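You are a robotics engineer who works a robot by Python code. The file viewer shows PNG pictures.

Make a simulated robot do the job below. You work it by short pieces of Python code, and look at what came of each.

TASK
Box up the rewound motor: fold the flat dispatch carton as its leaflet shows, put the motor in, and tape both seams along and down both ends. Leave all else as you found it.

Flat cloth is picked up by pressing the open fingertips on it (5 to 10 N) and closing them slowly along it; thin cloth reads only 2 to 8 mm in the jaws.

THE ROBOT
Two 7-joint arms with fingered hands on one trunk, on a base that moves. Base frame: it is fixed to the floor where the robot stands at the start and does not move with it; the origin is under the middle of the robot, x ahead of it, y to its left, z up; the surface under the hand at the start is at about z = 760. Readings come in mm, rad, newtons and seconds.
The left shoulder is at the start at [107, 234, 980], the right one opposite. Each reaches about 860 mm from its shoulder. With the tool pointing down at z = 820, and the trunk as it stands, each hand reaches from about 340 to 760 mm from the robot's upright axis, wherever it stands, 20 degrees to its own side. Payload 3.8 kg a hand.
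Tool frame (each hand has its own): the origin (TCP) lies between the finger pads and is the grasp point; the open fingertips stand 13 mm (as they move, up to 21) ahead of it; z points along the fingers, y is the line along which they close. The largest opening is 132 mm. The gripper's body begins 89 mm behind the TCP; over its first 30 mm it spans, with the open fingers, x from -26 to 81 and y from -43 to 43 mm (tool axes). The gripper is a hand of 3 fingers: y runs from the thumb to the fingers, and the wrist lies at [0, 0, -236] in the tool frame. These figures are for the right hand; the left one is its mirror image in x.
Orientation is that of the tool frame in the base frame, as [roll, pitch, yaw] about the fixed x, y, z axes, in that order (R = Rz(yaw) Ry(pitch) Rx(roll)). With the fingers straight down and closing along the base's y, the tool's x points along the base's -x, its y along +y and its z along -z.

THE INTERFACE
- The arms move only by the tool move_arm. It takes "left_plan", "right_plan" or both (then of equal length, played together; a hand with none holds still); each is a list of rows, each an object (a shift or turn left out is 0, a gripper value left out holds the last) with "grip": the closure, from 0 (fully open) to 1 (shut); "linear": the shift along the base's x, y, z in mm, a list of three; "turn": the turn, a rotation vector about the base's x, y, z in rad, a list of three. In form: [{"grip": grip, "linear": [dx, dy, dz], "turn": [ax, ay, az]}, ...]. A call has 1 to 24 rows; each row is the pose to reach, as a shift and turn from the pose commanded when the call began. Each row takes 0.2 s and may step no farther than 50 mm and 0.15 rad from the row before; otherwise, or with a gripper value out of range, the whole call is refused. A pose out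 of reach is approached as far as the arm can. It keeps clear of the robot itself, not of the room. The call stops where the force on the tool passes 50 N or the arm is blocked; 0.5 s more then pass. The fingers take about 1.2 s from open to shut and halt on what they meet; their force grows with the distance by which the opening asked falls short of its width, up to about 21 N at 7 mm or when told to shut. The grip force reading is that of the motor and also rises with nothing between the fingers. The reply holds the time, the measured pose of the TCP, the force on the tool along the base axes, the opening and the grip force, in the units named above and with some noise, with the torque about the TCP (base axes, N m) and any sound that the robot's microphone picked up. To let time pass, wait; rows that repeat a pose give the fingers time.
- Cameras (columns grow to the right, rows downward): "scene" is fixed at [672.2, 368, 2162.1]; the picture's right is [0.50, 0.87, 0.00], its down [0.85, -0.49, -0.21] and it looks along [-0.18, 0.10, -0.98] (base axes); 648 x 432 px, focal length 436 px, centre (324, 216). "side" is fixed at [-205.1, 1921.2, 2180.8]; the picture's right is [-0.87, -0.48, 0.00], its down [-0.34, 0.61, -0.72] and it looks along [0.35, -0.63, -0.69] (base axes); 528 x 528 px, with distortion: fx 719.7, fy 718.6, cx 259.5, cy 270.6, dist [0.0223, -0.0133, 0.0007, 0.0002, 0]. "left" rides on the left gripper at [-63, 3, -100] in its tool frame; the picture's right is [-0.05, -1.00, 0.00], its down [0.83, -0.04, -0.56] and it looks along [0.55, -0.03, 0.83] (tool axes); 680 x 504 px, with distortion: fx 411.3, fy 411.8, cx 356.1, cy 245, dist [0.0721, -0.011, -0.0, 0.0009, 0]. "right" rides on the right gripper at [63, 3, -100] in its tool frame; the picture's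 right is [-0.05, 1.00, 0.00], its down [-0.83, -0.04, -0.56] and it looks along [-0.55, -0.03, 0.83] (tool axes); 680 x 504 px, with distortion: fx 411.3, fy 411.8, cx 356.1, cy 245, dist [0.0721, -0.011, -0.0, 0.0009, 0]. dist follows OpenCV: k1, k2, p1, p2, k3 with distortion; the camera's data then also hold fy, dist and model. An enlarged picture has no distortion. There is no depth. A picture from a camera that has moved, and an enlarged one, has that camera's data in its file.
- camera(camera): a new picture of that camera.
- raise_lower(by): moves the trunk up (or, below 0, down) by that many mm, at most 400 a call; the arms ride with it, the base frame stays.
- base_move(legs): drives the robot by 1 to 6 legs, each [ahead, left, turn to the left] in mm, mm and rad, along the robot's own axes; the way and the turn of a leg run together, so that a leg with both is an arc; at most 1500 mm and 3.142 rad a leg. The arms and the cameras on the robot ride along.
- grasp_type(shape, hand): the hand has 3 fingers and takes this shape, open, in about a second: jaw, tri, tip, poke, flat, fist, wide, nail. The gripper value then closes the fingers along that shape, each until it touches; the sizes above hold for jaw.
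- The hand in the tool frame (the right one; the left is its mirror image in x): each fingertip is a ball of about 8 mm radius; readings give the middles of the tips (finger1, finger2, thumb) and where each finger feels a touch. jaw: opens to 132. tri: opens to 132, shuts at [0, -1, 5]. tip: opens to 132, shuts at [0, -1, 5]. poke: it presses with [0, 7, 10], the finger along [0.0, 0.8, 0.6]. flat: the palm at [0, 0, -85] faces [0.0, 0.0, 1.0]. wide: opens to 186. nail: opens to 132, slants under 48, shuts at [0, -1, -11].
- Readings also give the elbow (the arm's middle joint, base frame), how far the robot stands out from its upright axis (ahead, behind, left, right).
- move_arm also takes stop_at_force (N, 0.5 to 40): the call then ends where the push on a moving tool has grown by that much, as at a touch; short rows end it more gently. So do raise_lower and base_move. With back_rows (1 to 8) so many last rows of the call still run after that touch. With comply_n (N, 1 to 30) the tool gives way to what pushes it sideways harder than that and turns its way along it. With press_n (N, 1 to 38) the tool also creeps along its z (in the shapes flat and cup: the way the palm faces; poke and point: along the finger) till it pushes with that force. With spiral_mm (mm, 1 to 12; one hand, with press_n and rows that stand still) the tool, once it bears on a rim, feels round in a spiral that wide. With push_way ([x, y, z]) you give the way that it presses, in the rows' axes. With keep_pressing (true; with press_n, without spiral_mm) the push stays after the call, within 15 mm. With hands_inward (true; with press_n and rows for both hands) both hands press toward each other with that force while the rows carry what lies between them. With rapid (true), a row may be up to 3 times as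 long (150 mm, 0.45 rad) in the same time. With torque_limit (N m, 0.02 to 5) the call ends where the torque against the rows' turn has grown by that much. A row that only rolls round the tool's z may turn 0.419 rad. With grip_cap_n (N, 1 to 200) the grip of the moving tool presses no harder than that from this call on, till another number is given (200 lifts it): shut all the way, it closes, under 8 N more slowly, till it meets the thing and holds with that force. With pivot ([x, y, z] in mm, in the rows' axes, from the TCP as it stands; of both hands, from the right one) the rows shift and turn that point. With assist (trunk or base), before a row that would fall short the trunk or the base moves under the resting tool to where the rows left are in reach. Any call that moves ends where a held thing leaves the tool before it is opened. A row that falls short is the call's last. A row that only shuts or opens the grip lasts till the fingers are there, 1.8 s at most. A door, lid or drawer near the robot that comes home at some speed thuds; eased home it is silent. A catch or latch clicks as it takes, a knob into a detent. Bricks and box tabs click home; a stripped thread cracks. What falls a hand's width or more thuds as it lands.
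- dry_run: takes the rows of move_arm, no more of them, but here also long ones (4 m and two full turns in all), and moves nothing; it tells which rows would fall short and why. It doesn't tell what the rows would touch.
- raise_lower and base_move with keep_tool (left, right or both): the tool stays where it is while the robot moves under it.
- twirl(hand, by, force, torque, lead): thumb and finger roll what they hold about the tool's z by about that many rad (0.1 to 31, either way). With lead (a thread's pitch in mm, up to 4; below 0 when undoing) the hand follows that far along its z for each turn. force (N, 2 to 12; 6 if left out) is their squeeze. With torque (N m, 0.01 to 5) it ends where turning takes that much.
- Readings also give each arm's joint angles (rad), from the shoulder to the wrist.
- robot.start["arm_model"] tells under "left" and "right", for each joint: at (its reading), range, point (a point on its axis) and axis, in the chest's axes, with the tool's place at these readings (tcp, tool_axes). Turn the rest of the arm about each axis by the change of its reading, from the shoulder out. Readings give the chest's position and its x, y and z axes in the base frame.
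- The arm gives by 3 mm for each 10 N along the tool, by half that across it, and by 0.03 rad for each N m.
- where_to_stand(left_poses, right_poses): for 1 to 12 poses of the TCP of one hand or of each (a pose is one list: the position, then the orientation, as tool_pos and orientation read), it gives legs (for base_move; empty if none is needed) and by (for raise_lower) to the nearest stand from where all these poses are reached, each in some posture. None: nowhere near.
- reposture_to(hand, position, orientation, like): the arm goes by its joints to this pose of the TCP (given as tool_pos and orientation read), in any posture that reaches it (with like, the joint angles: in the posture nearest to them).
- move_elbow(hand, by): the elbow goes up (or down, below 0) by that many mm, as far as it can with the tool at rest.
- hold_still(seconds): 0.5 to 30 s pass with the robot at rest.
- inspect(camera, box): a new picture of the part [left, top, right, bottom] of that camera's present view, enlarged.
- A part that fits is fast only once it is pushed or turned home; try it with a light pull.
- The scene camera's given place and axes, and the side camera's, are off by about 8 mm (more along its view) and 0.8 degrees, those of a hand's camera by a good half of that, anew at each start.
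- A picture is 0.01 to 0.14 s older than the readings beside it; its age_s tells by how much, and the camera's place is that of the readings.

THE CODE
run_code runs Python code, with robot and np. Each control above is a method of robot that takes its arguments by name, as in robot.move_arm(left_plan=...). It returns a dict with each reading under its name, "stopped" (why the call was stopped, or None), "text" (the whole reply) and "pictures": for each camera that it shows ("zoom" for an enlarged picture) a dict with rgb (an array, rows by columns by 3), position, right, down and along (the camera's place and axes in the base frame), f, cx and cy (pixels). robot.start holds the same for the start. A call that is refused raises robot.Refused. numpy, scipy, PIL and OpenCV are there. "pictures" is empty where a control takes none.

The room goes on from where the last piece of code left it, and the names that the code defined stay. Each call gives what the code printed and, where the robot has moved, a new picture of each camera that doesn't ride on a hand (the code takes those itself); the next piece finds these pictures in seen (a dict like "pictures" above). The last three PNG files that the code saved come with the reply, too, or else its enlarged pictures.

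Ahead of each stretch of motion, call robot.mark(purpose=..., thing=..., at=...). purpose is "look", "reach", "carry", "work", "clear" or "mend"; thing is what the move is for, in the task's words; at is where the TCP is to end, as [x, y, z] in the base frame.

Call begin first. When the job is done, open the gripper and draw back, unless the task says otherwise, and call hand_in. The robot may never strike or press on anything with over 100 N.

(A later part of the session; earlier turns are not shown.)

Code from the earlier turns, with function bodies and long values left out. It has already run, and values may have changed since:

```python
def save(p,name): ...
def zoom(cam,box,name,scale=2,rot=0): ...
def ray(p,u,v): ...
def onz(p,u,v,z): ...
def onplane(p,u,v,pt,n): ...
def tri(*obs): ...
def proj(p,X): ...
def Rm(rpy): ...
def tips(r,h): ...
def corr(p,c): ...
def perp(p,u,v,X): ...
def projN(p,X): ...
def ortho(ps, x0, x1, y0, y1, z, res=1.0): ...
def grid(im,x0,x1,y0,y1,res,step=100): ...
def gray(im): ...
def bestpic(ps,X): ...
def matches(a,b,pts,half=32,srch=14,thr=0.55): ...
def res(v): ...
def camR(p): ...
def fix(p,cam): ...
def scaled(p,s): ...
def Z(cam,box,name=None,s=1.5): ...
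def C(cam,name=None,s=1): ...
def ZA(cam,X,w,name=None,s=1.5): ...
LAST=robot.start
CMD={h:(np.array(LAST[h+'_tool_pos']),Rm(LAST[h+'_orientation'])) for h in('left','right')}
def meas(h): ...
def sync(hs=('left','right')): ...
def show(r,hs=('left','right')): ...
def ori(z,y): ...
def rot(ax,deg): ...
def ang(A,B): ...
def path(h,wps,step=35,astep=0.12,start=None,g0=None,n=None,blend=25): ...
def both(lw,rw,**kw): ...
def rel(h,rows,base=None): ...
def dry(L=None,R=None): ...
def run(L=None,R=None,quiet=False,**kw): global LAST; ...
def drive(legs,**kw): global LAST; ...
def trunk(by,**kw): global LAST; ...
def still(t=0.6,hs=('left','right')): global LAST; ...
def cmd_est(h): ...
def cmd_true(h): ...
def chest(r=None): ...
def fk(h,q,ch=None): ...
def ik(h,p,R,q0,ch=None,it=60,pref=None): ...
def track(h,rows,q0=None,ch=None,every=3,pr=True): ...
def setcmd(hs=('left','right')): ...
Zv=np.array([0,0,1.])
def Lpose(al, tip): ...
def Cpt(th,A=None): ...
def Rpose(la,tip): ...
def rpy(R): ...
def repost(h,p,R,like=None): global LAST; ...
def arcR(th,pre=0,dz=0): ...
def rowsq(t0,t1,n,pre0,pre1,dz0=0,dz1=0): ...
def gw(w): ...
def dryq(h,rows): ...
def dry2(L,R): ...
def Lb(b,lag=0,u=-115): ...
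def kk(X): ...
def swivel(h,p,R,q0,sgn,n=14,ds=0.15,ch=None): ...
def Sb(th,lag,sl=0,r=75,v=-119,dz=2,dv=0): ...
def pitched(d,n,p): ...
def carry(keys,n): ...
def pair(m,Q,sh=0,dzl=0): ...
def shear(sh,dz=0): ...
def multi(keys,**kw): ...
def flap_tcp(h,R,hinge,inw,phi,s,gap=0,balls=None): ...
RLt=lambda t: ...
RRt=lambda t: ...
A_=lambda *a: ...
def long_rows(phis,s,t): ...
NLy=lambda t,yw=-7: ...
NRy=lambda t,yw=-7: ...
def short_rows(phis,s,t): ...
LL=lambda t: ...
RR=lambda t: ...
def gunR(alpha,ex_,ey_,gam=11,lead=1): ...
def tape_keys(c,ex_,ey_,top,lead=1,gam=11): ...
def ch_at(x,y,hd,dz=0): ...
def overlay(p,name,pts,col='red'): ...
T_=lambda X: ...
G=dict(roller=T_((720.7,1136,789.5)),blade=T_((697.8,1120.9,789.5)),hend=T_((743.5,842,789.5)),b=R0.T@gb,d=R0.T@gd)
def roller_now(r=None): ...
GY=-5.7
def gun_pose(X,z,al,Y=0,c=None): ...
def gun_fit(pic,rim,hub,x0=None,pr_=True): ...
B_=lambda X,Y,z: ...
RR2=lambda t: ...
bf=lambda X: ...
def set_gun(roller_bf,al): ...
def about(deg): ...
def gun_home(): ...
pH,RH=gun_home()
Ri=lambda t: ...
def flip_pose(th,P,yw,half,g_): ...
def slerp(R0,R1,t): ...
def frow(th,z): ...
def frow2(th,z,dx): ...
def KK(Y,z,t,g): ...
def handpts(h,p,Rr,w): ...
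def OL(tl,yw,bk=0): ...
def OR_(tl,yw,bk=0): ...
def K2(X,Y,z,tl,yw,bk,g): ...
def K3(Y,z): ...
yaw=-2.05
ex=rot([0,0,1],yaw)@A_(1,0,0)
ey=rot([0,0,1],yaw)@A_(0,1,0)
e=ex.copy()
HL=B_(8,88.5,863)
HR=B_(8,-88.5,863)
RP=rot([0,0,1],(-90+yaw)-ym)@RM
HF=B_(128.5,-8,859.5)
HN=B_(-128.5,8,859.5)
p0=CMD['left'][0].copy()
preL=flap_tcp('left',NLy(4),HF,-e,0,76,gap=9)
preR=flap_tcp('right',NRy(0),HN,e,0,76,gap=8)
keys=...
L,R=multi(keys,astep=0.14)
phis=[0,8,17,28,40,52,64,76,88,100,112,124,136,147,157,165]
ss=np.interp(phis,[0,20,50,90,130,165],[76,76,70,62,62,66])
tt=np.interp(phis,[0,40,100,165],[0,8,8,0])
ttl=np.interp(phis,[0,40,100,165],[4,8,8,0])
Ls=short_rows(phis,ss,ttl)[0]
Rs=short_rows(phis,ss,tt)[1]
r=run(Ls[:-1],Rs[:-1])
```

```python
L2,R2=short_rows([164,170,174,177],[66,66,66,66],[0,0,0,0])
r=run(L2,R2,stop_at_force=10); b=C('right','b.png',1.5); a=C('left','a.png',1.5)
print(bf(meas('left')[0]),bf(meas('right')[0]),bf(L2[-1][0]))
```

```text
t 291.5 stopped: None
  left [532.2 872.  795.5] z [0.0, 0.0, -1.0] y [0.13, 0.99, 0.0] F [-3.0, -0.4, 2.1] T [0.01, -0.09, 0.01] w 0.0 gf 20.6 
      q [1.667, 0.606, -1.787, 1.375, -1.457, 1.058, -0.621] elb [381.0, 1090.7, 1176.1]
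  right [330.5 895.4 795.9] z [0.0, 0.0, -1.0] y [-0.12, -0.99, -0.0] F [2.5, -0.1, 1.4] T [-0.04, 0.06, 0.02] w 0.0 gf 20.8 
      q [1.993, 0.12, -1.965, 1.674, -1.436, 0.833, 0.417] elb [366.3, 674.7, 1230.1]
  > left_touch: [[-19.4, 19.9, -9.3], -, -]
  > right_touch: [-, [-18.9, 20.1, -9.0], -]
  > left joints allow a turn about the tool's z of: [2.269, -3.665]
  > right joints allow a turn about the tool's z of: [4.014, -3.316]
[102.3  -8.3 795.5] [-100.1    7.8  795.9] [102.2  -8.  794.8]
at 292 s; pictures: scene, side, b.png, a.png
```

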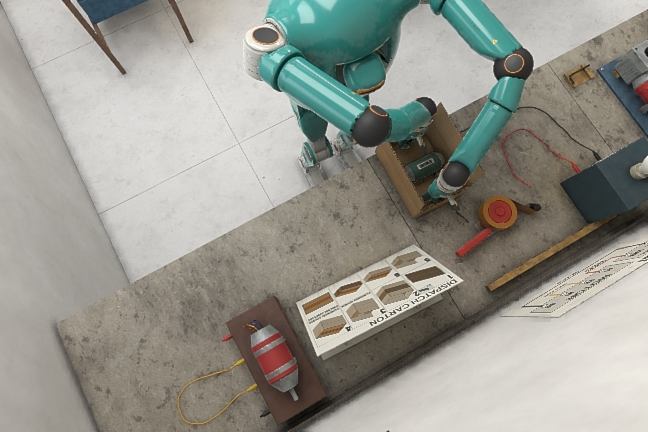

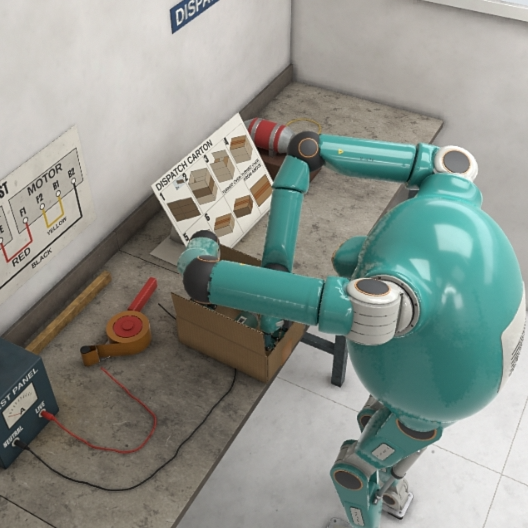

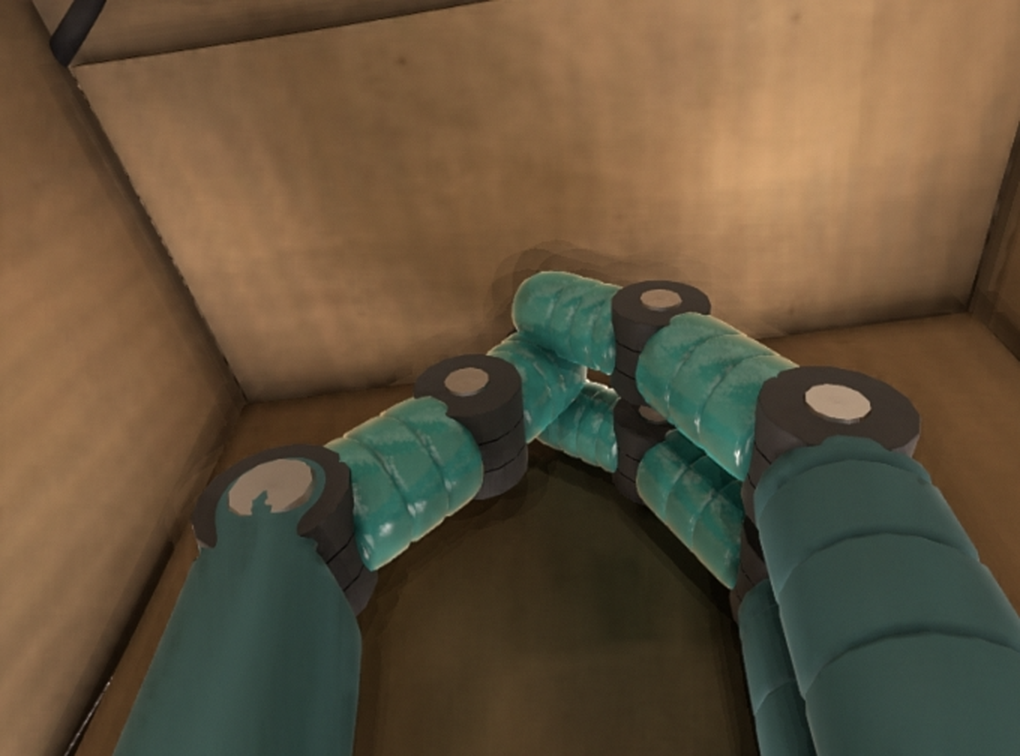

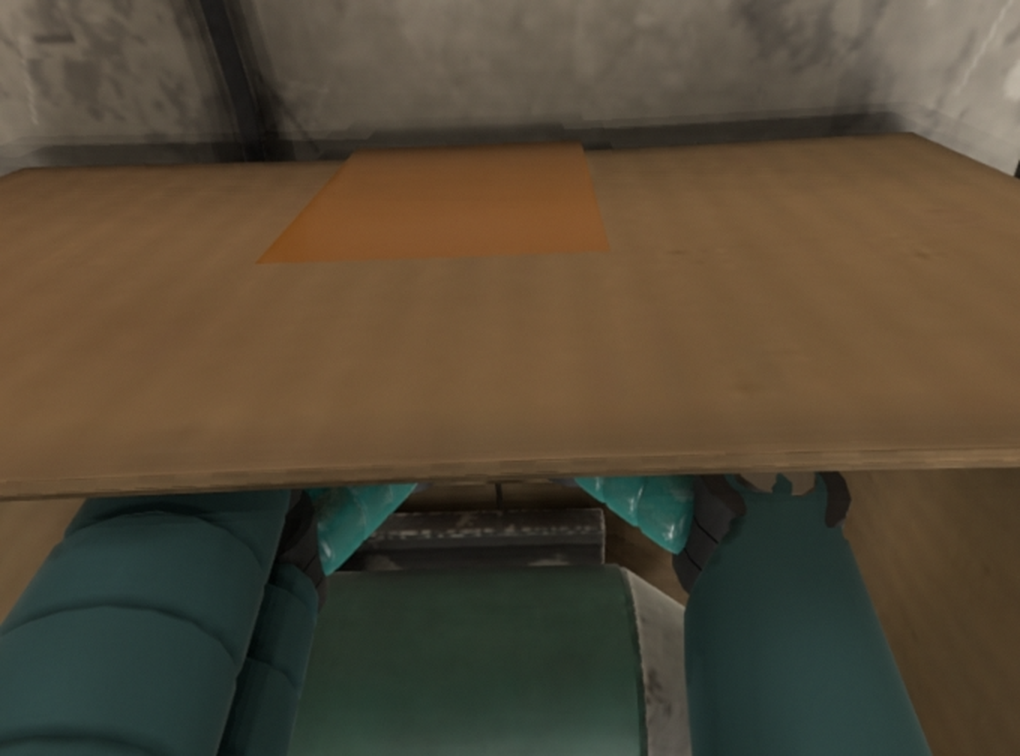

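```python
ph=[178.5,165,148,131,114,98,84]
L,R=short_rows(ph,np.interp(ph,[80,130,165],[62,62,66]),np.interp(ph,[100,165],[8,0]))
R[0]=(R[0][0]-ex*1.0,R[0][1],1.0)
sv=dict(CMD)
CMD['left']=L[-1][:2]; CMD['right']=R[-1][:2]
pL=flap_tcp('left',LL(12),HL,-ey,-7,76,gap=9); pR=flap_tcp('right',RR(12),HR,ey,-7,76,gap=9)
a0,b0=L[-1][1],R[-1][1]
keys=[((B_(70,0,940),slerp(a0,LL(12),0.15),1),(B_(-68,0,940),slerp(b0,RR(12),0.15),1)),
      ((B_(52,45,982),slerp(a0,LL(12),0.45),1),(B_(-45,-45,982),slerp(b0,RR(12),0.45),1)),
      ((B_(14,126,982),slerp(a0,LL(12),0.9),1),(B_(2,-126,982),slerp(b0,RR(12),0.9),1)),
      ((pL,LL(12),1),(pR,RR(12),1))]
L3,R3=multi(keys,astep=0.135); CMD.update(sv)
print(bf(pL),bf(pR),len(L3),dry2(L+L3,R+R3))
lp=[-7,3,14,26,38,50,61,71,80,87,92]
Ll,Rl=long_rows(lp,np.interp(lp,[0,50,92],[76,72,60]),np.interp(lp,[0,40,92],[12,15,15]))
print(dry2((L+L3)[1::2]+Ll,(R+R3)[1::2]+Rl))
for x,y in zip(Ll,Rl): print(bf(x[0]),bf(y[0]))
track('left',L+L3+Ll,every=5);track('right',R+R3+Rl,every=5)
```

```text
[  8.  128.9 934.6] [   8.  -128.9  934.6] 13 ['every row is in reach']
['every row is in reach']
[  8.  120.  935.7] [   8.  -120.   935.7]
[  8.  107.4 939.9] [   8.  -107.4  939.9]
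[  8.   92.7 941.2] [  8.  -92.7 941.2]
[  8.   76.2 939.3] [  8.  -76.2 939.3]
[  8.   60.3 933.6] [  8.  -60.3 933.6]
[  8.   45.9 924.3] [  8.  -45.9 924.3]
[  8.   36.9 911.9] [  8.  -36.9 911.9]
[  8.   31.2 899.5] [  8.  -31.2 899.5]
[  8.   28.8 889.8] [  8.  -28.8 889.8]
[  8.   28.1 883.6] [  8.  -28.1 883.6]
[  8.   27.9 879.2] [  8.  -27.9 879.2]
l 0 [534. 872. 794.] [1.65, 0.6, -1.76, 1.35, -1.47, 1.07, -0.63] err 0 0.0 elb [ 380. 1088. 1170.] wr [ 534.  872. 1030.]
l 5 [495. 874. 869.] [1.72, 0.69, -1.65, 1.48, -1.33, 1.29, -0.62] err 0 0.0 elb [ 376. 1107. 1205.] wr [ 527.  870. 1103.]
l 10 [491. 906. 963.] [1.84, 0.9, -1.61, 1.61, -1.17, 1.34, -0.19] err 0 0.0 elb [ 351. 1158. 1260.] wr [ 525.  923. 1196.]
l 15 [464. 973. 982.] [1.84, 1.21, -1.62, 1.84, -1.16, 1.25, 0.38] err 0 0.0 elb [ 295. 1236. 1277.] wr [ 484. 1013. 1214.]
l 20 [ 443. 1004.  936.] [1.71, 1.34, -1.62, 2.01, -1.32, 1.09, 0.89] err 0 0.0 elb [ 262. 1273. 1256.] wr [ 444. 1053. 1167.]
l 25 [440. 930. 924.] [1.66, 1.18, -1.55, 2.01, -1.39, 1.05, 1.08] err 0 0.0 elb [ 301. 1242. 1235.] wr [ 442.  991. 1153.]
l 30 [439. 912. 879.] [1.56, 1.09, -1.54, 1.98, -1.51, 1.01, 1.14] err 0 0.0 elb [ 317. 1228. 1202.] wr [ 441.  973. 1107.]
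r 0 [326. 896. 794.] [1.96, 0.13, -1.94, 1.68, -1.48, 0.87, 0.43] err 0 0.0 elb [ 368.  669. 1221.] wr [ 326.  896. 1030.]
r 5 [366. 894. 869.] [2.02, 0.24, -1.78, 1.75, -1.55, 1.08, 0.46] err 0 0.0 elb [ 371.  643. 1254.] wr [ 333.  898. 1103.]
r 10 [374. 862. 963.] [2.06, 0.49, -1.61, 1.86, -1.38, 1.19, 0.76] err 0 0.0 elb [ 372.  573. 1296.] wr [ 359.  855. 1198.]
r 15 [408. 795. 982.] [1.98, 0.77, -1.59, 1.94, -1.32, 1.16, 1.11] err 0 0.0 elb [ 364.  479. 1293.] wr [ 406.  765. 1217.]
r 20 [434. 764. 936.] [1.83, 0.87, -1.61, 1.94, -1.42, 1.06, 1.45] err 0 0.0 elb [ 361.  438. 1254.] wr [ 432.  715. 1167.]
r 25 [437. 838. 924.] [1.8, 0.67, -1.55, 1.8, -1.47, 1.04, 1.52] err 0 0.0 elb [ 381.  493. 1230.] wr [ 434.  777. 1153.]
r 30 [437. 856. 879.] [1.72, 0.58, -1.57, 1.73, -1.56, 1.01, 1.54] err 0 0.0 elb [ 387.  513. 1196.] wr [ 435.  795. 1108.]
at 292 s; pictures: scene, side
```

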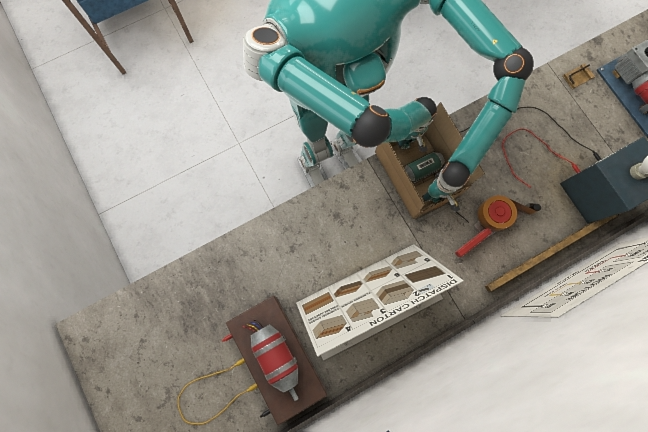

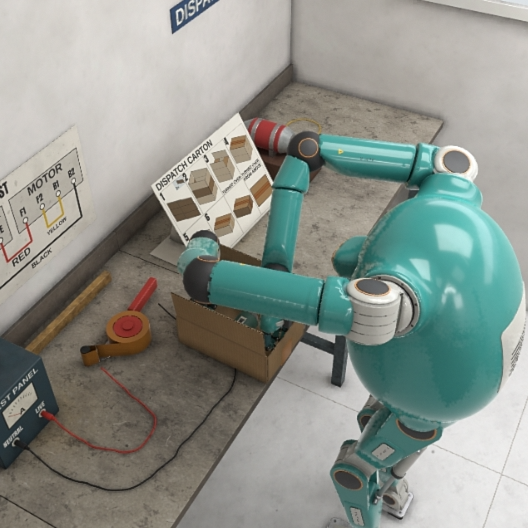

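```python
r=run(L,R,quiet=True)
robot.mark(purpose='reach',thing='long top flaps of the dispatch carton',at=pL.round().tolist())
r=run(L3,R3); a=C('left','a.png',1.5); pb=ZA('scene',A_(430,884,880),170,'pb.png',2); ps=ZA('side',A_(430,884,880),190,'ps.png',2)
```

```text
t 296.9 stopped: None
  left [ 443.1 1012.5  936. ] z [-0.0, -0.2, -0.98] y [-1.0, 0.04, -0.0] F [0.4, -0.1, 0.0] T [-0.01, 0.01, -0.01] w 0.0 gf 20.8 
      q [1.915, 1.347, -1.885, 2.011, -1.244, 0.979, 0.833] elb [261.6, 1264.6, 1287.5]
  right [433.7 754.6 935.2] z [0.01, 0.2, -0.98] y [-1.0, 0.04, 0.0] F [-0.2, 0.0, 0.1] T [0.01, 0.02, 0.0] w 0.0 gf 21.0 
      q [2.208, 0.792, -2.084, 1.951, -1.122, 0.691, 1.302] elb [343.7, 483.2, 1345.6]
  > left joints allow a turn about the tool's z of: [3.84, -2.443]
  > right joints allow a turn about the tool's z of: [2.443, -4.363]
at 297 s; pictures: scene, side, a.png, pb.png, ps.png
```

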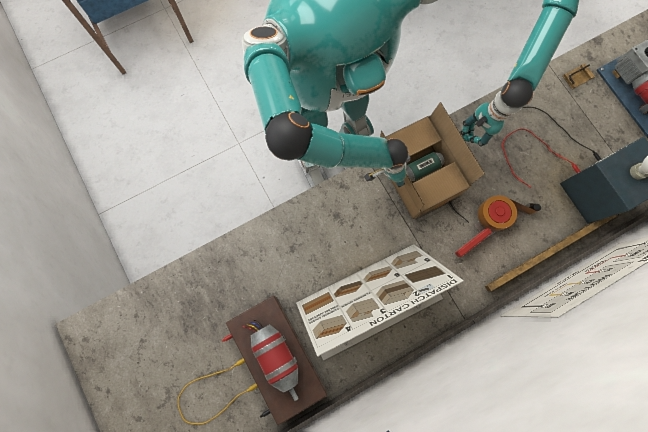

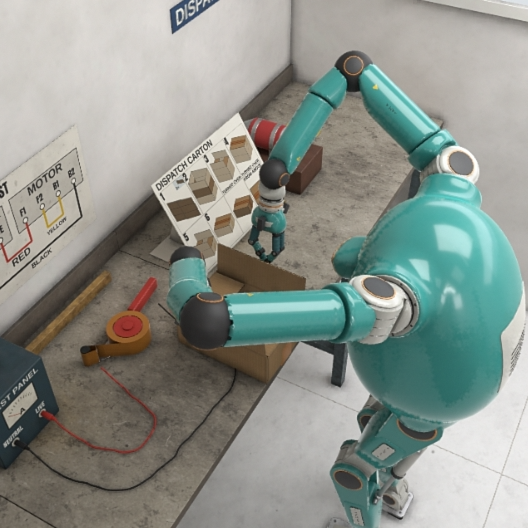

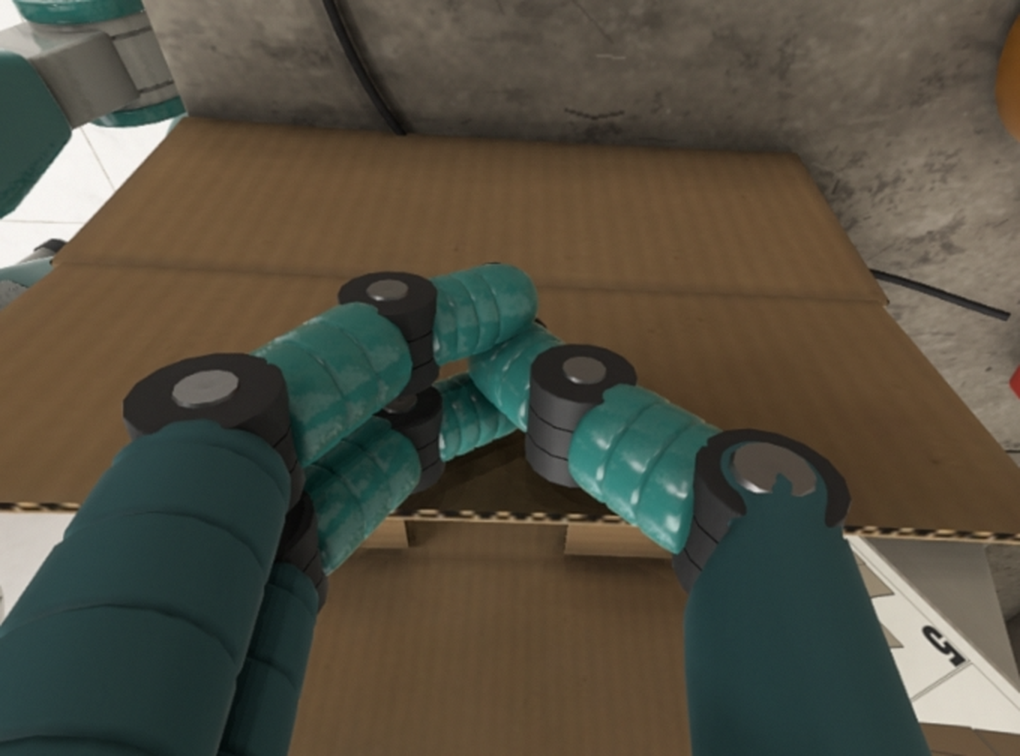

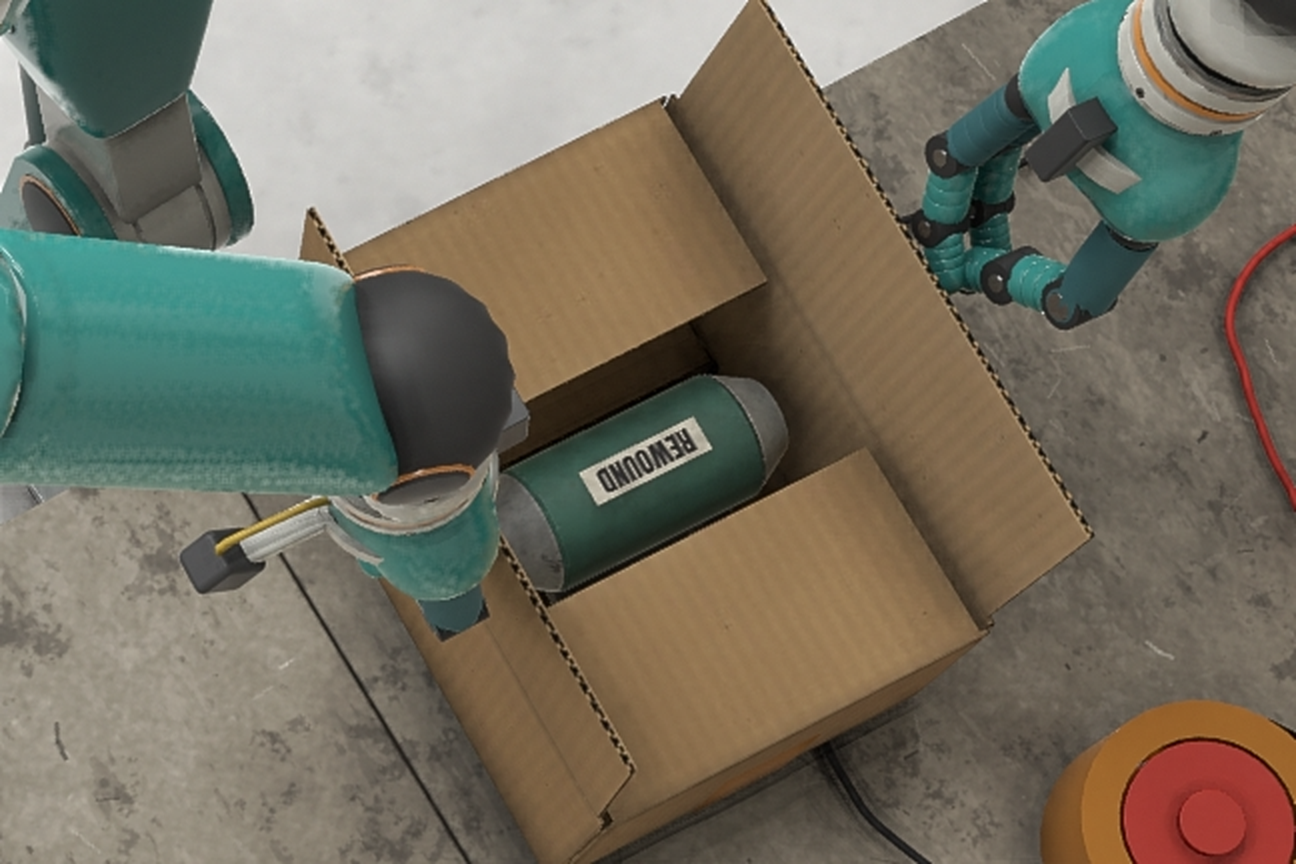

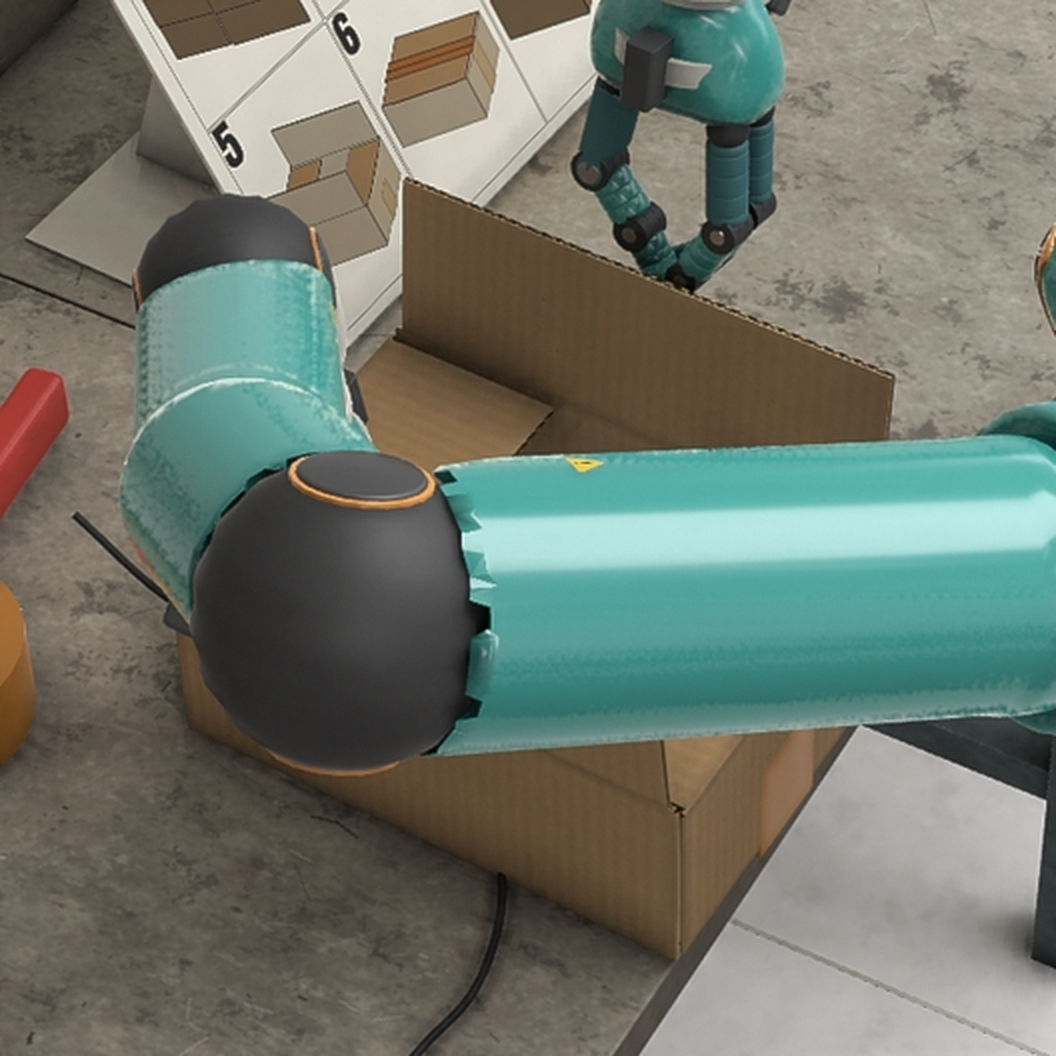

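```python
print(bf(onplane(pb,865,448,B_(0,86.5,0),ey)),bf(onplane(pb,765,282,B_(0,86.5,0),ey)),bf(onplane(ps,552,408,B_(0,-86.5,0),ey)))
print('hinges',bf(onz(pb,672,97,863)),bf(onz(pb,990,624,863)),bf(onz(pb,603,822,863)),bf(onz(ps,680,810,863)))
robot.mark(purpose='work',thing='long top flaps of the dispatch carton',at=Ll[-1][0].round().tolist())
r=run(Ll[:-2],Rl[:-2]); print(bf(meas('left')[0]),bf(meas('right')[0]))
pb=ZA('scene',A_(430,884,880),170,'pb.png',2)
```

```text
[ 41.   86.5 858.7] [-41.4  86.5 858.7] [ 42.  -86.5 861.9]
hinges [-130.6   91.6  863. ] [130.3  91.5 863. ] [130.8 -92.  863. ] [-131.3   90.2  863. ]
t 299.2 stopped: None
  left [438.9 913.6 890.7] z [-0.01, -0.25, -0.97] y [-1.0, 0.04, 0.0] F [-1.3, 2.5, 6.9] T [0.15, -0.01, 0.08] w 0.0 gf 21.0 
      q [1.871, 1.065, -1.906, 1.983, -1.337, 0.801, 1.082] elb [320.2, 1203.4, 1267.6]
  right [436.9 856.4 893.2] z [0.02, 0.26, -0.97] y [-1.0, 0.04, -0.01] F [-0.9, -1.2, 5.6] T [-0.13, 0.02, 0.0] w 0.0 gf 21.2 
      q [2.122, 0.499, -2.035, 1.74, -1.136, 0.606, 1.419] elb [369.3, 567.3, 1305.4]
  > left joints allow a turn about the tool's z of: [4.014, -2.443]
  > right joints allow a turn about the tool's z of: [2.793, -4.538]
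[  7.5  29.9 890.7] [  7.6 -27.3 893.2]
at 299 s; pictures: scene, side, pb.png
```

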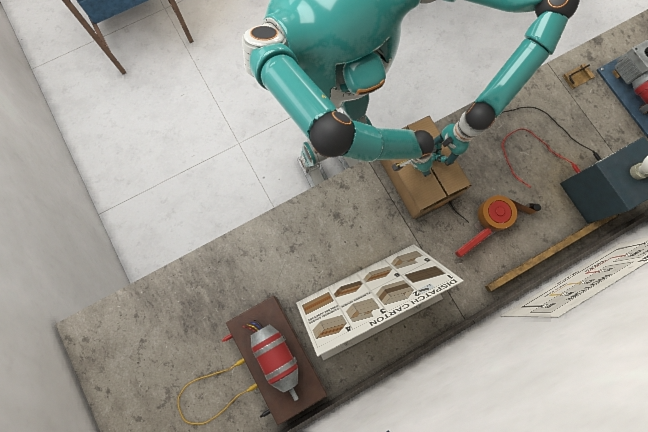

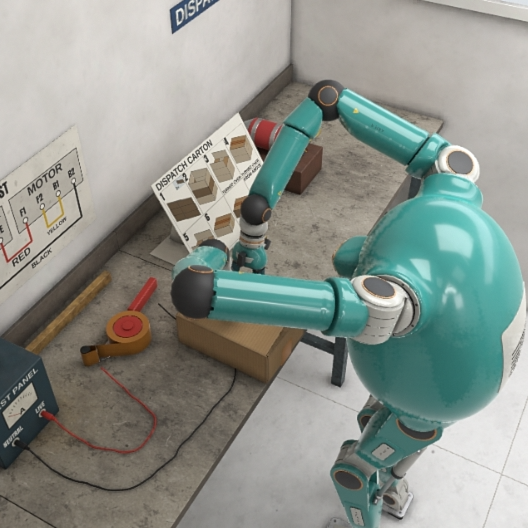

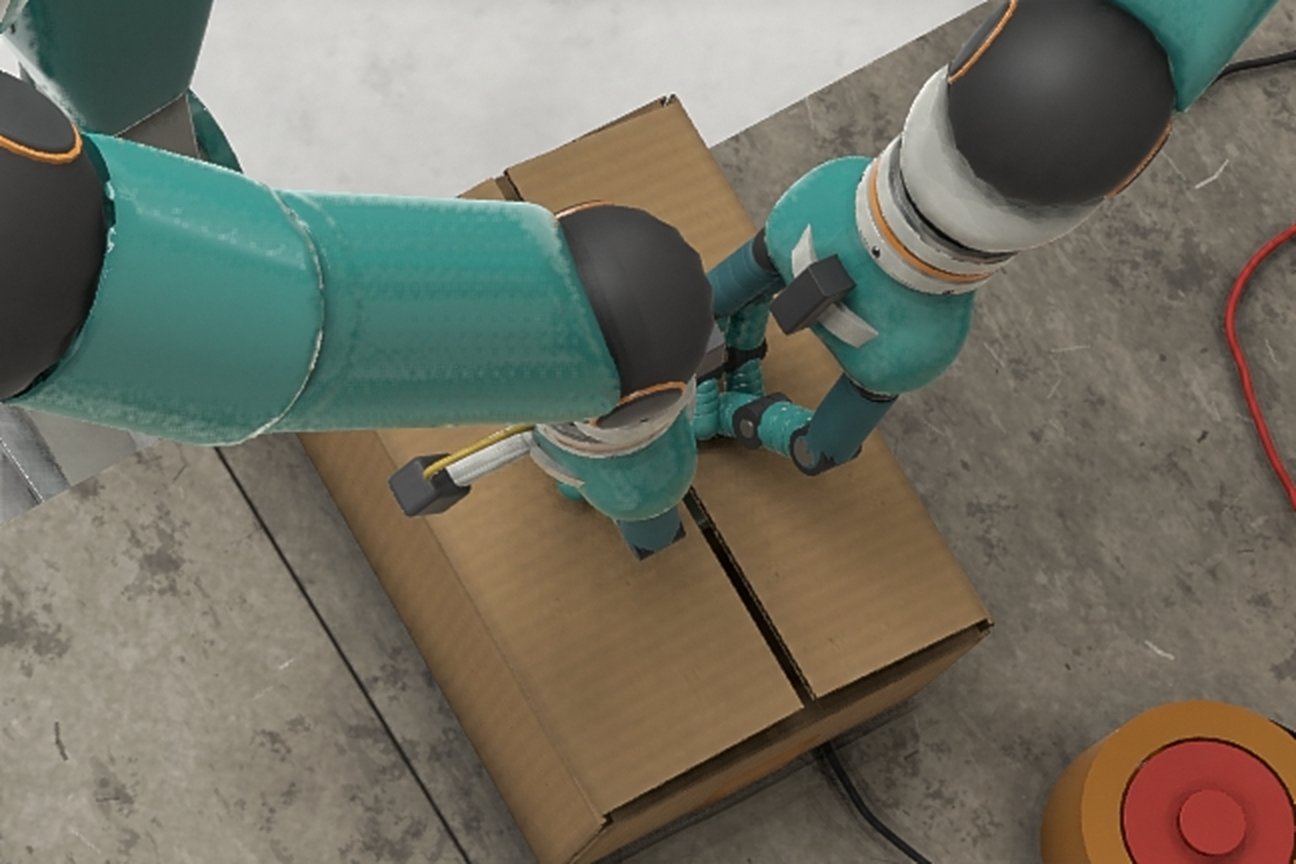

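```python
zl=880.0
keys=[(Ll[-2],Rl[-2]),((B_(4,28,zl),LL(15),1),(B_(10,-28,zl),RR(15),1)),
      ((B_(-70,28,zl),LL(15),1),(B_(34,-26,zl),RR(14),1)),
      ((B_(-84,28,zl),LL(15),1),(B_(38,-12,878.5),RR(7),1)),
      ((B_(-84,28,zl),LL(15),1),(B_(38,0,877),RR(0),1))]
L,R=multi(keys,step=16,astep=0.07); print(len(L),dry2(L,R))
print({k:np.round(v,1) for k,v in G.items()},GY,RH.round(2))
if dry2(L,R)==['every row is in reach']:
    r=run(L,R); print(bf(meas('left')[0]),bf(meas('right')[0]))
    b=C('right','b.png',1.5); pb=ZA('scene',A_(430,884,880),170,'pb.png',2)
```

```text
9 ['every row is in reach']
{'roller': array([-119.7,   32.1,    3.4]), 'blade': array([-92.6,  41.3,   3.4]), 'hend': array([ 109.7, -175.3,    2.7]), 'b': array([ 1. , -0.1, -0. ]), 'd': array([0.1, 1. , 0. ])} -5.7 [[-0.6 -0.8 -0. ]
 [-0.8  0.6  0. ]
 [-0.   0.  -1. ]]
t 301.4 stopped: None
  left [349.1 914.4 881.6] z [-0.01, -0.25, -0.97] y [-1.0, 0.04, -0.0] F [0.5, 1.0, 4.8] T [0.03, -0.04, -0.04] w 0.0 gf 21.6 
      q [1.901, 1.136, -1.988, 2.321, -1.658, 0.73, 1.461] elb [307.7, 1220.7, 1277.6]
  right [468.3 882.7 878.7] z [0.0, -0.0, -1.0] y [-1.0, 0.04, -0.0] F [-0.9, -0.5, 4.8] T [-0.05, 0.03, 0.02] w 0.0 gf 20.9 
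      q [2.093, 0.23, -1.993, 1.328, -1.011, 0.972, 1.304] elb [366.8, 648.6, 1271.4]
  > left joints allow a turn about the tool's z of: [4.538, -1.571]
  > right joints allow a turn about the tool's z of: [2.269, -4.363]
[-82.2  27.5 881.6] [ 38.    0.1 878.7]
at 301 s; pictures: scene, side, b.png, pb.png
```

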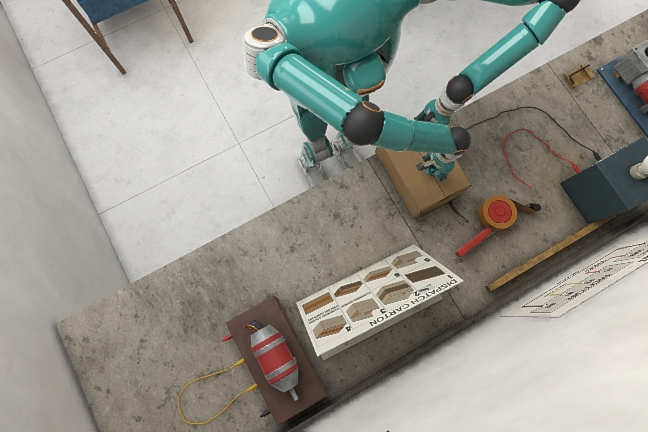

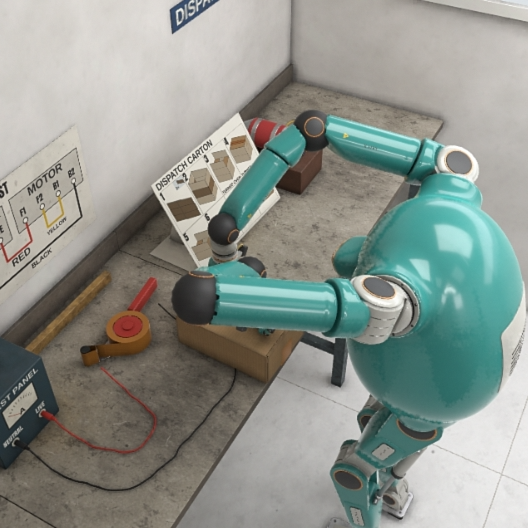

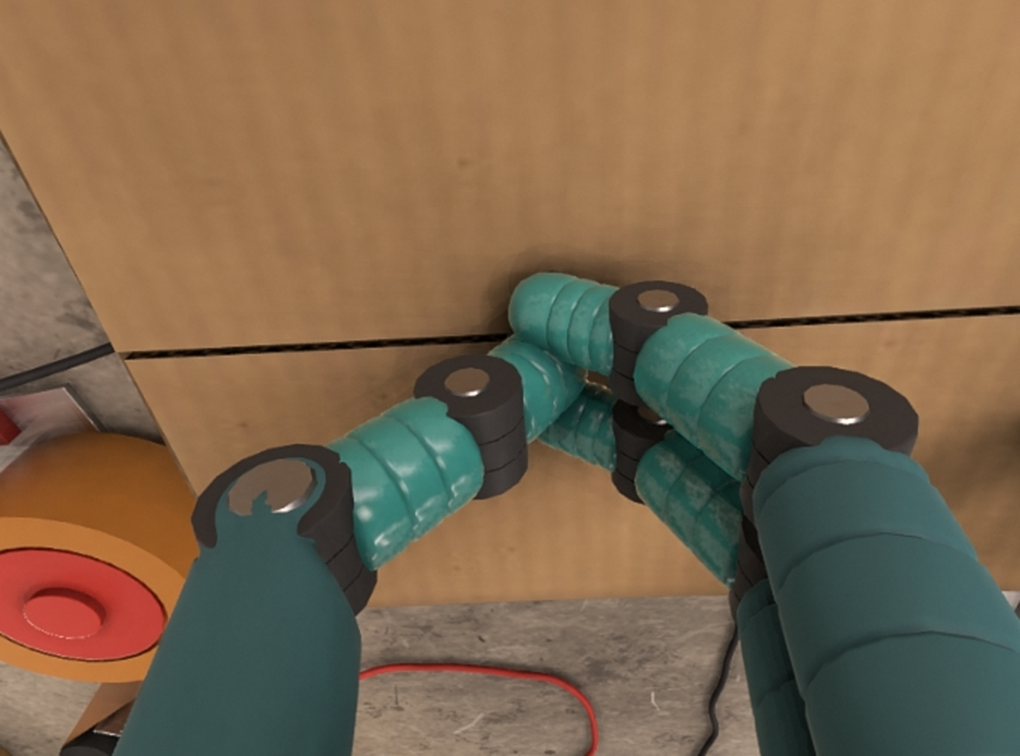

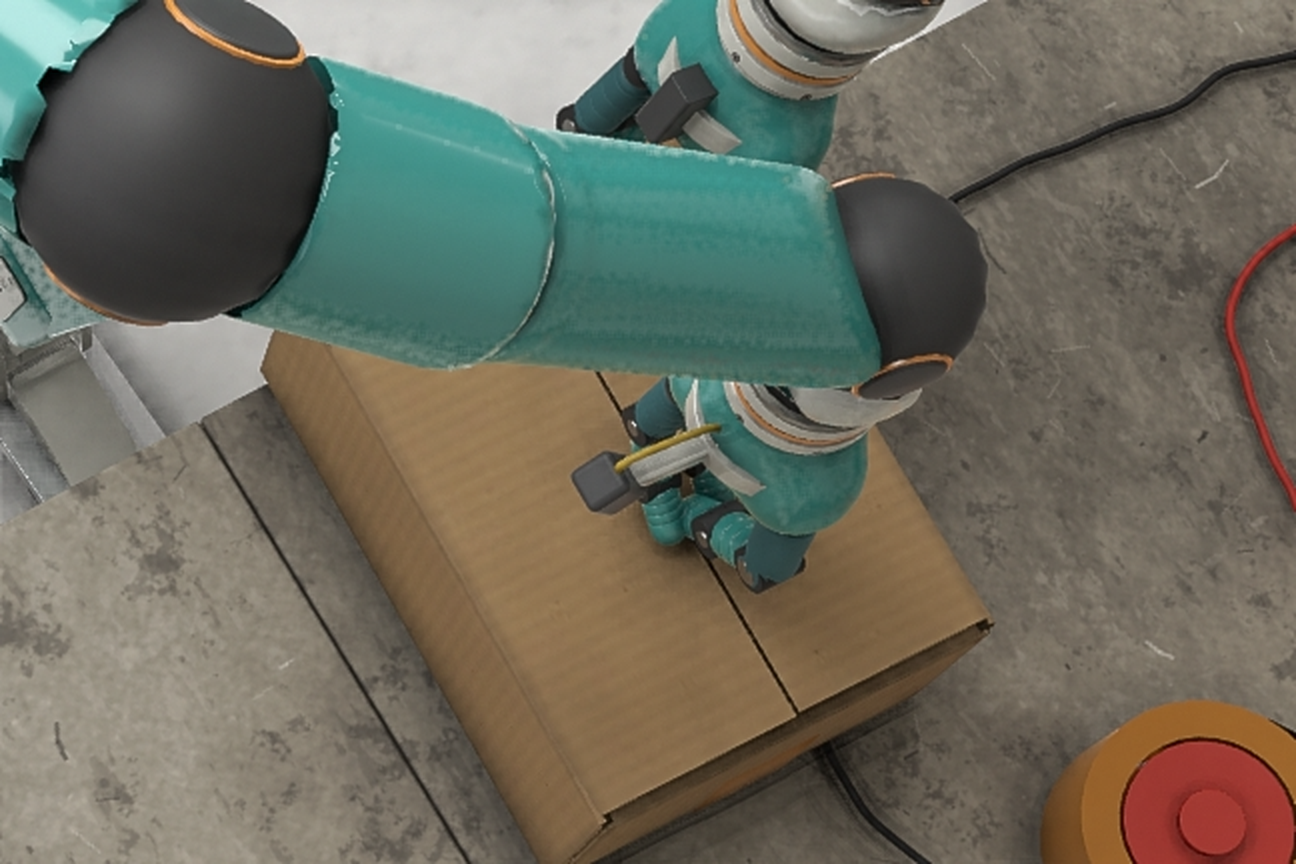

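```python
GY=yaw; c0,A0=chest(); print(c0,LAST['robot x, y, heading'])
pg=ZA('scene',A_(715,990,790),130,'pg.png',2); pgs=ZA('side',A_(715,990,790),190,'pgs.png',2)
PGUN=A_(681,1021.7,794)
seq=[(PGUN+Zv*90,RH),(PGUN,RH),(PGUN+Zv*150,RH),gun_pose(-190,900,32),gun_pose(-143.5,812,32),gun_pose(-143.5,870,32),gun_pose(-80,878,32),gun_pose(0,878,10),gun_pose(125,878,0),gun_pose(150,862,-40),gun_pose(143.5,812,-40),gun_pose(143.5,812,3)]
for p_,R_ in seq: print(p_.round(),R_[:,2].round(2),R_[:,1].round(2))
for bx,by,hd in [(110,720,-10),(100,740,-12),(90,750,-15),(120,740,0)]:
    ch=ch_at(bx,by,hd); print('base',bx,by,hd)
    q=np.array(LAST['left_joint angles']); cur=CMD['left']
    for i,(p_,R_) in enumerate(seq):
        rows=path('left',[(p_,R_,0)],start=cur,g0=0,step=50,astep=0.2); cur=(p_,R_)
        for x in rows: q,er,ea,pts=ik('left',x[0],x[1],q,ch,it=16)
        if i in(1,3,4,6,8,10,11): print('  ',i,np.round(q,2).tolist(),round(er),round(ea,2),'elb',pts[3].round())
    q,er,ea,pts=ik('right',*CMD['right'],LAST['right_joint angles'],ch); print('   R',np.round(q,2).tolist(),round(er),pts[3].round())
```

```text
[  22.9  789.1 1174.4] [28.4, 789.9, 0.001]
[ 681. 1022.  884.] [-0.  0. -1.] [-0.8  0.6  0. ]
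[ 681. 1022.  794.] [-0.  0. -1.] [-0.8  0.6  0. ]
[ 681. 1022.  944.] [-0.  0. -1.] [-0.8  0.6  0. ]
[ 192.  896. 1014.] [-0. -1. -0.] [-0.8  0.  -0.6]
[239. 894. 926.] [-0. -1. -0.] [-0.8  0.  -0.6]
[239. 894. 984.] [-0. -1. -0.] [-0.8  0.  -0.6]
[302. 892. 992.] [-0. -1. -0.] [-0.8  0.  -0.6]
[ 428.  887. 1002.] [-0. -1. -0.] [-1.   0.  -0.3]
[ 575.  882. 1000.] [-0. -1. -0.] [-1.   0.  -0.1]
[674. 878. 943.] [-0. -1. -0.] [-0.8  0.   0.6]
[667. 879. 893.] [-0. -1. -0.] [-0.8  0.   0.6]
[587. 882. 935.] [-0. -1. -0.] [-1.   0.  -0.2]
base 110 720 -10
   1 [1.43, 1.19, -1.69, 1.34, -1.4, 1.04, -0.05] 0 0.0 elb [ 448. 1138. 1177.]
   3 [0.94, 2.08, -2.35, 2.49, 0.05, 1.05, -2.23] 18 0.04 elb [ 203. 1254. 1288.]
   4 [0.78, 1.7, -2.11, 2.28, 0.34, 1.03, -2.38] 0 0.0 elb [ 282. 1258. 1195.]
   6 [0.75, 1.93, -1.76, 2.39, 0.32, 1.04, -2.03] 0 0.0 elb [ 250. 1257. 1256.]
   8 [1.04, 1.49, -1.42, 1.63, 0.32, 1.16, -0.79] 0 0.0 elb [ 361. 1221. 1173.]
   10 [1.05, 0.99, -1.46, 0.82, 0.27, 1.47, -0.05] 0 0.0 elb [ 432. 1125. 1067.]
   11 [0.84, 1.31, -1.23, 1.43, 0.18, 1.2, -0.82] 0 0.0 elb [ 368. 1207. 1108.]
   R [2.04, -0.09, -1.71, 1.2, -1.23, 1.15, 1.46] 0 [ 401.  614. 1226.]
base 100 740 -12
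   1 [1.43, 1.19, -1.69, 1.34, -1.4, 1.04, -0.02] 0 0.0 elb [ 453. 1146. 1178.]
   3 [1.02, 2.05, -2.45, 2.49, 0.09, 0.98, -2.28] 36 0.08 elb [ 216. 1273. 1280.]
   4 [0.82, 1.67, -2.16, 2.32, 0.42, 0.99, -2.46] 0 0.0 elb [ 299. 1269. 1186.]
   6 [0.78, 1.9, -1.79, 2.42, 0.37, 0.98, -2.07] 0 0.0 elb [ 263. 1272. 1250.]
   8 [1.06, 1.5, -1.45, 1.65, 0.36, 1.12, -0.82] 0 0.0 elb [ 369. 1231. 1176.]
   10 [1.05, 1.01, -1.48, 0.85, 0.3, 1.43, -0.07] 0 0.0 elb [ 435. 1136. 1070.]
   11 [0.85, 1.32, -1.25, 1.45, 0.22, 1.16, -0.84] 0 0.0 elb [ 375. 1218. 1111.]
   R [2.04, -0.06, -1.71, 1.21, -1.23, 1.15, 1.42] 0 [ 390.  617. 1226.]
base 90 750 -15
   1 [1.41, 1.23, -1.69, 1.35, -1.39, 1.03, -0.0] 0 0.0 elb [ 456. 1149. 1180.]
   3 [1.03, 2.03, -2.51, 2.49, 0.15, 0.97, -2.37] 43 0.09 elb [ 236. 1276. 1276.]
   4 [0.8, 1.66, -2.17, 2.33, 0.48, 0.99, -2.53] 0 0.0 elb [ 316. 1269. 1183.]
   6 [0.76, 1.91, -1.8, 2.44, 0.42, 0.97, -2.14] 0 0.0 elb [ 278. 1273. 1252.]
   8 [1.03, 1.54, -1.44, 1.67, 0.4, 1.11, -0.85] 0 0.0 elb [ 374. 1234. 1180.]
   10 [1.02, 1.05, -1.47, 0.88, 0.33, 1.42, -0.08] 0 0.0 elb [ 438. 1142. 1073.]
   11 [0.81, 1.36, -1.24, 1.47, 0.26, 1.15, -0.87] 0 0.0 elb [ 381. 1222. 1116.]
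   R [2.03, -0.1, -1.7, 1.15, -1.23, 1.17, 1.35] 0 [ 370.  621. 1221.]
base 120 740 0
   1 [1.51, 0.9, -1.68, 1.18, -1.4, 1.1, -0.08] 0 0.0 elb [ 437. 1136. 1161.]
   3 [0.77, 1.97, -1.91, 2.49, 0.06, 0.92, -2.03] 47 0.1 elb [ 153. 1291. 1266.]
   4 [0.7, 1.63, -1.79, 2.31, 0.19, 0.88, -2.08] 0 0.0 elb [ 209. 1298. 1171.]
   6 [0.78, 1.76, -1.54, 2.39, 0.23, 0.89, -1.78] 0 0.0 elb [ 202. 1297. 1214.]
   8 [1.18, 1.24, -1.42, 1.54, 0.2, 1.1, -0.66] 0 0.0 elb [ 348. 1235. 1143.]
   10 [1.18, 0.7, -1.5, 0.58, 0.19, 1.53, 0.03] 0 0.0 elb [ 420. 1107. 1048.]
   11 [1.02, 1.08, -1.28, 1.34, 0.06, 1.17, -0.7] 0 0.0 elb [ 353. 1214. 1082.]
   R [2.05, 0.16, -1.8, 1.5, -1.25, 1.04, 1.66] 0 [ 455.  620. 1255.]
at 301 s; pictures: pg.png, pgs.png
```

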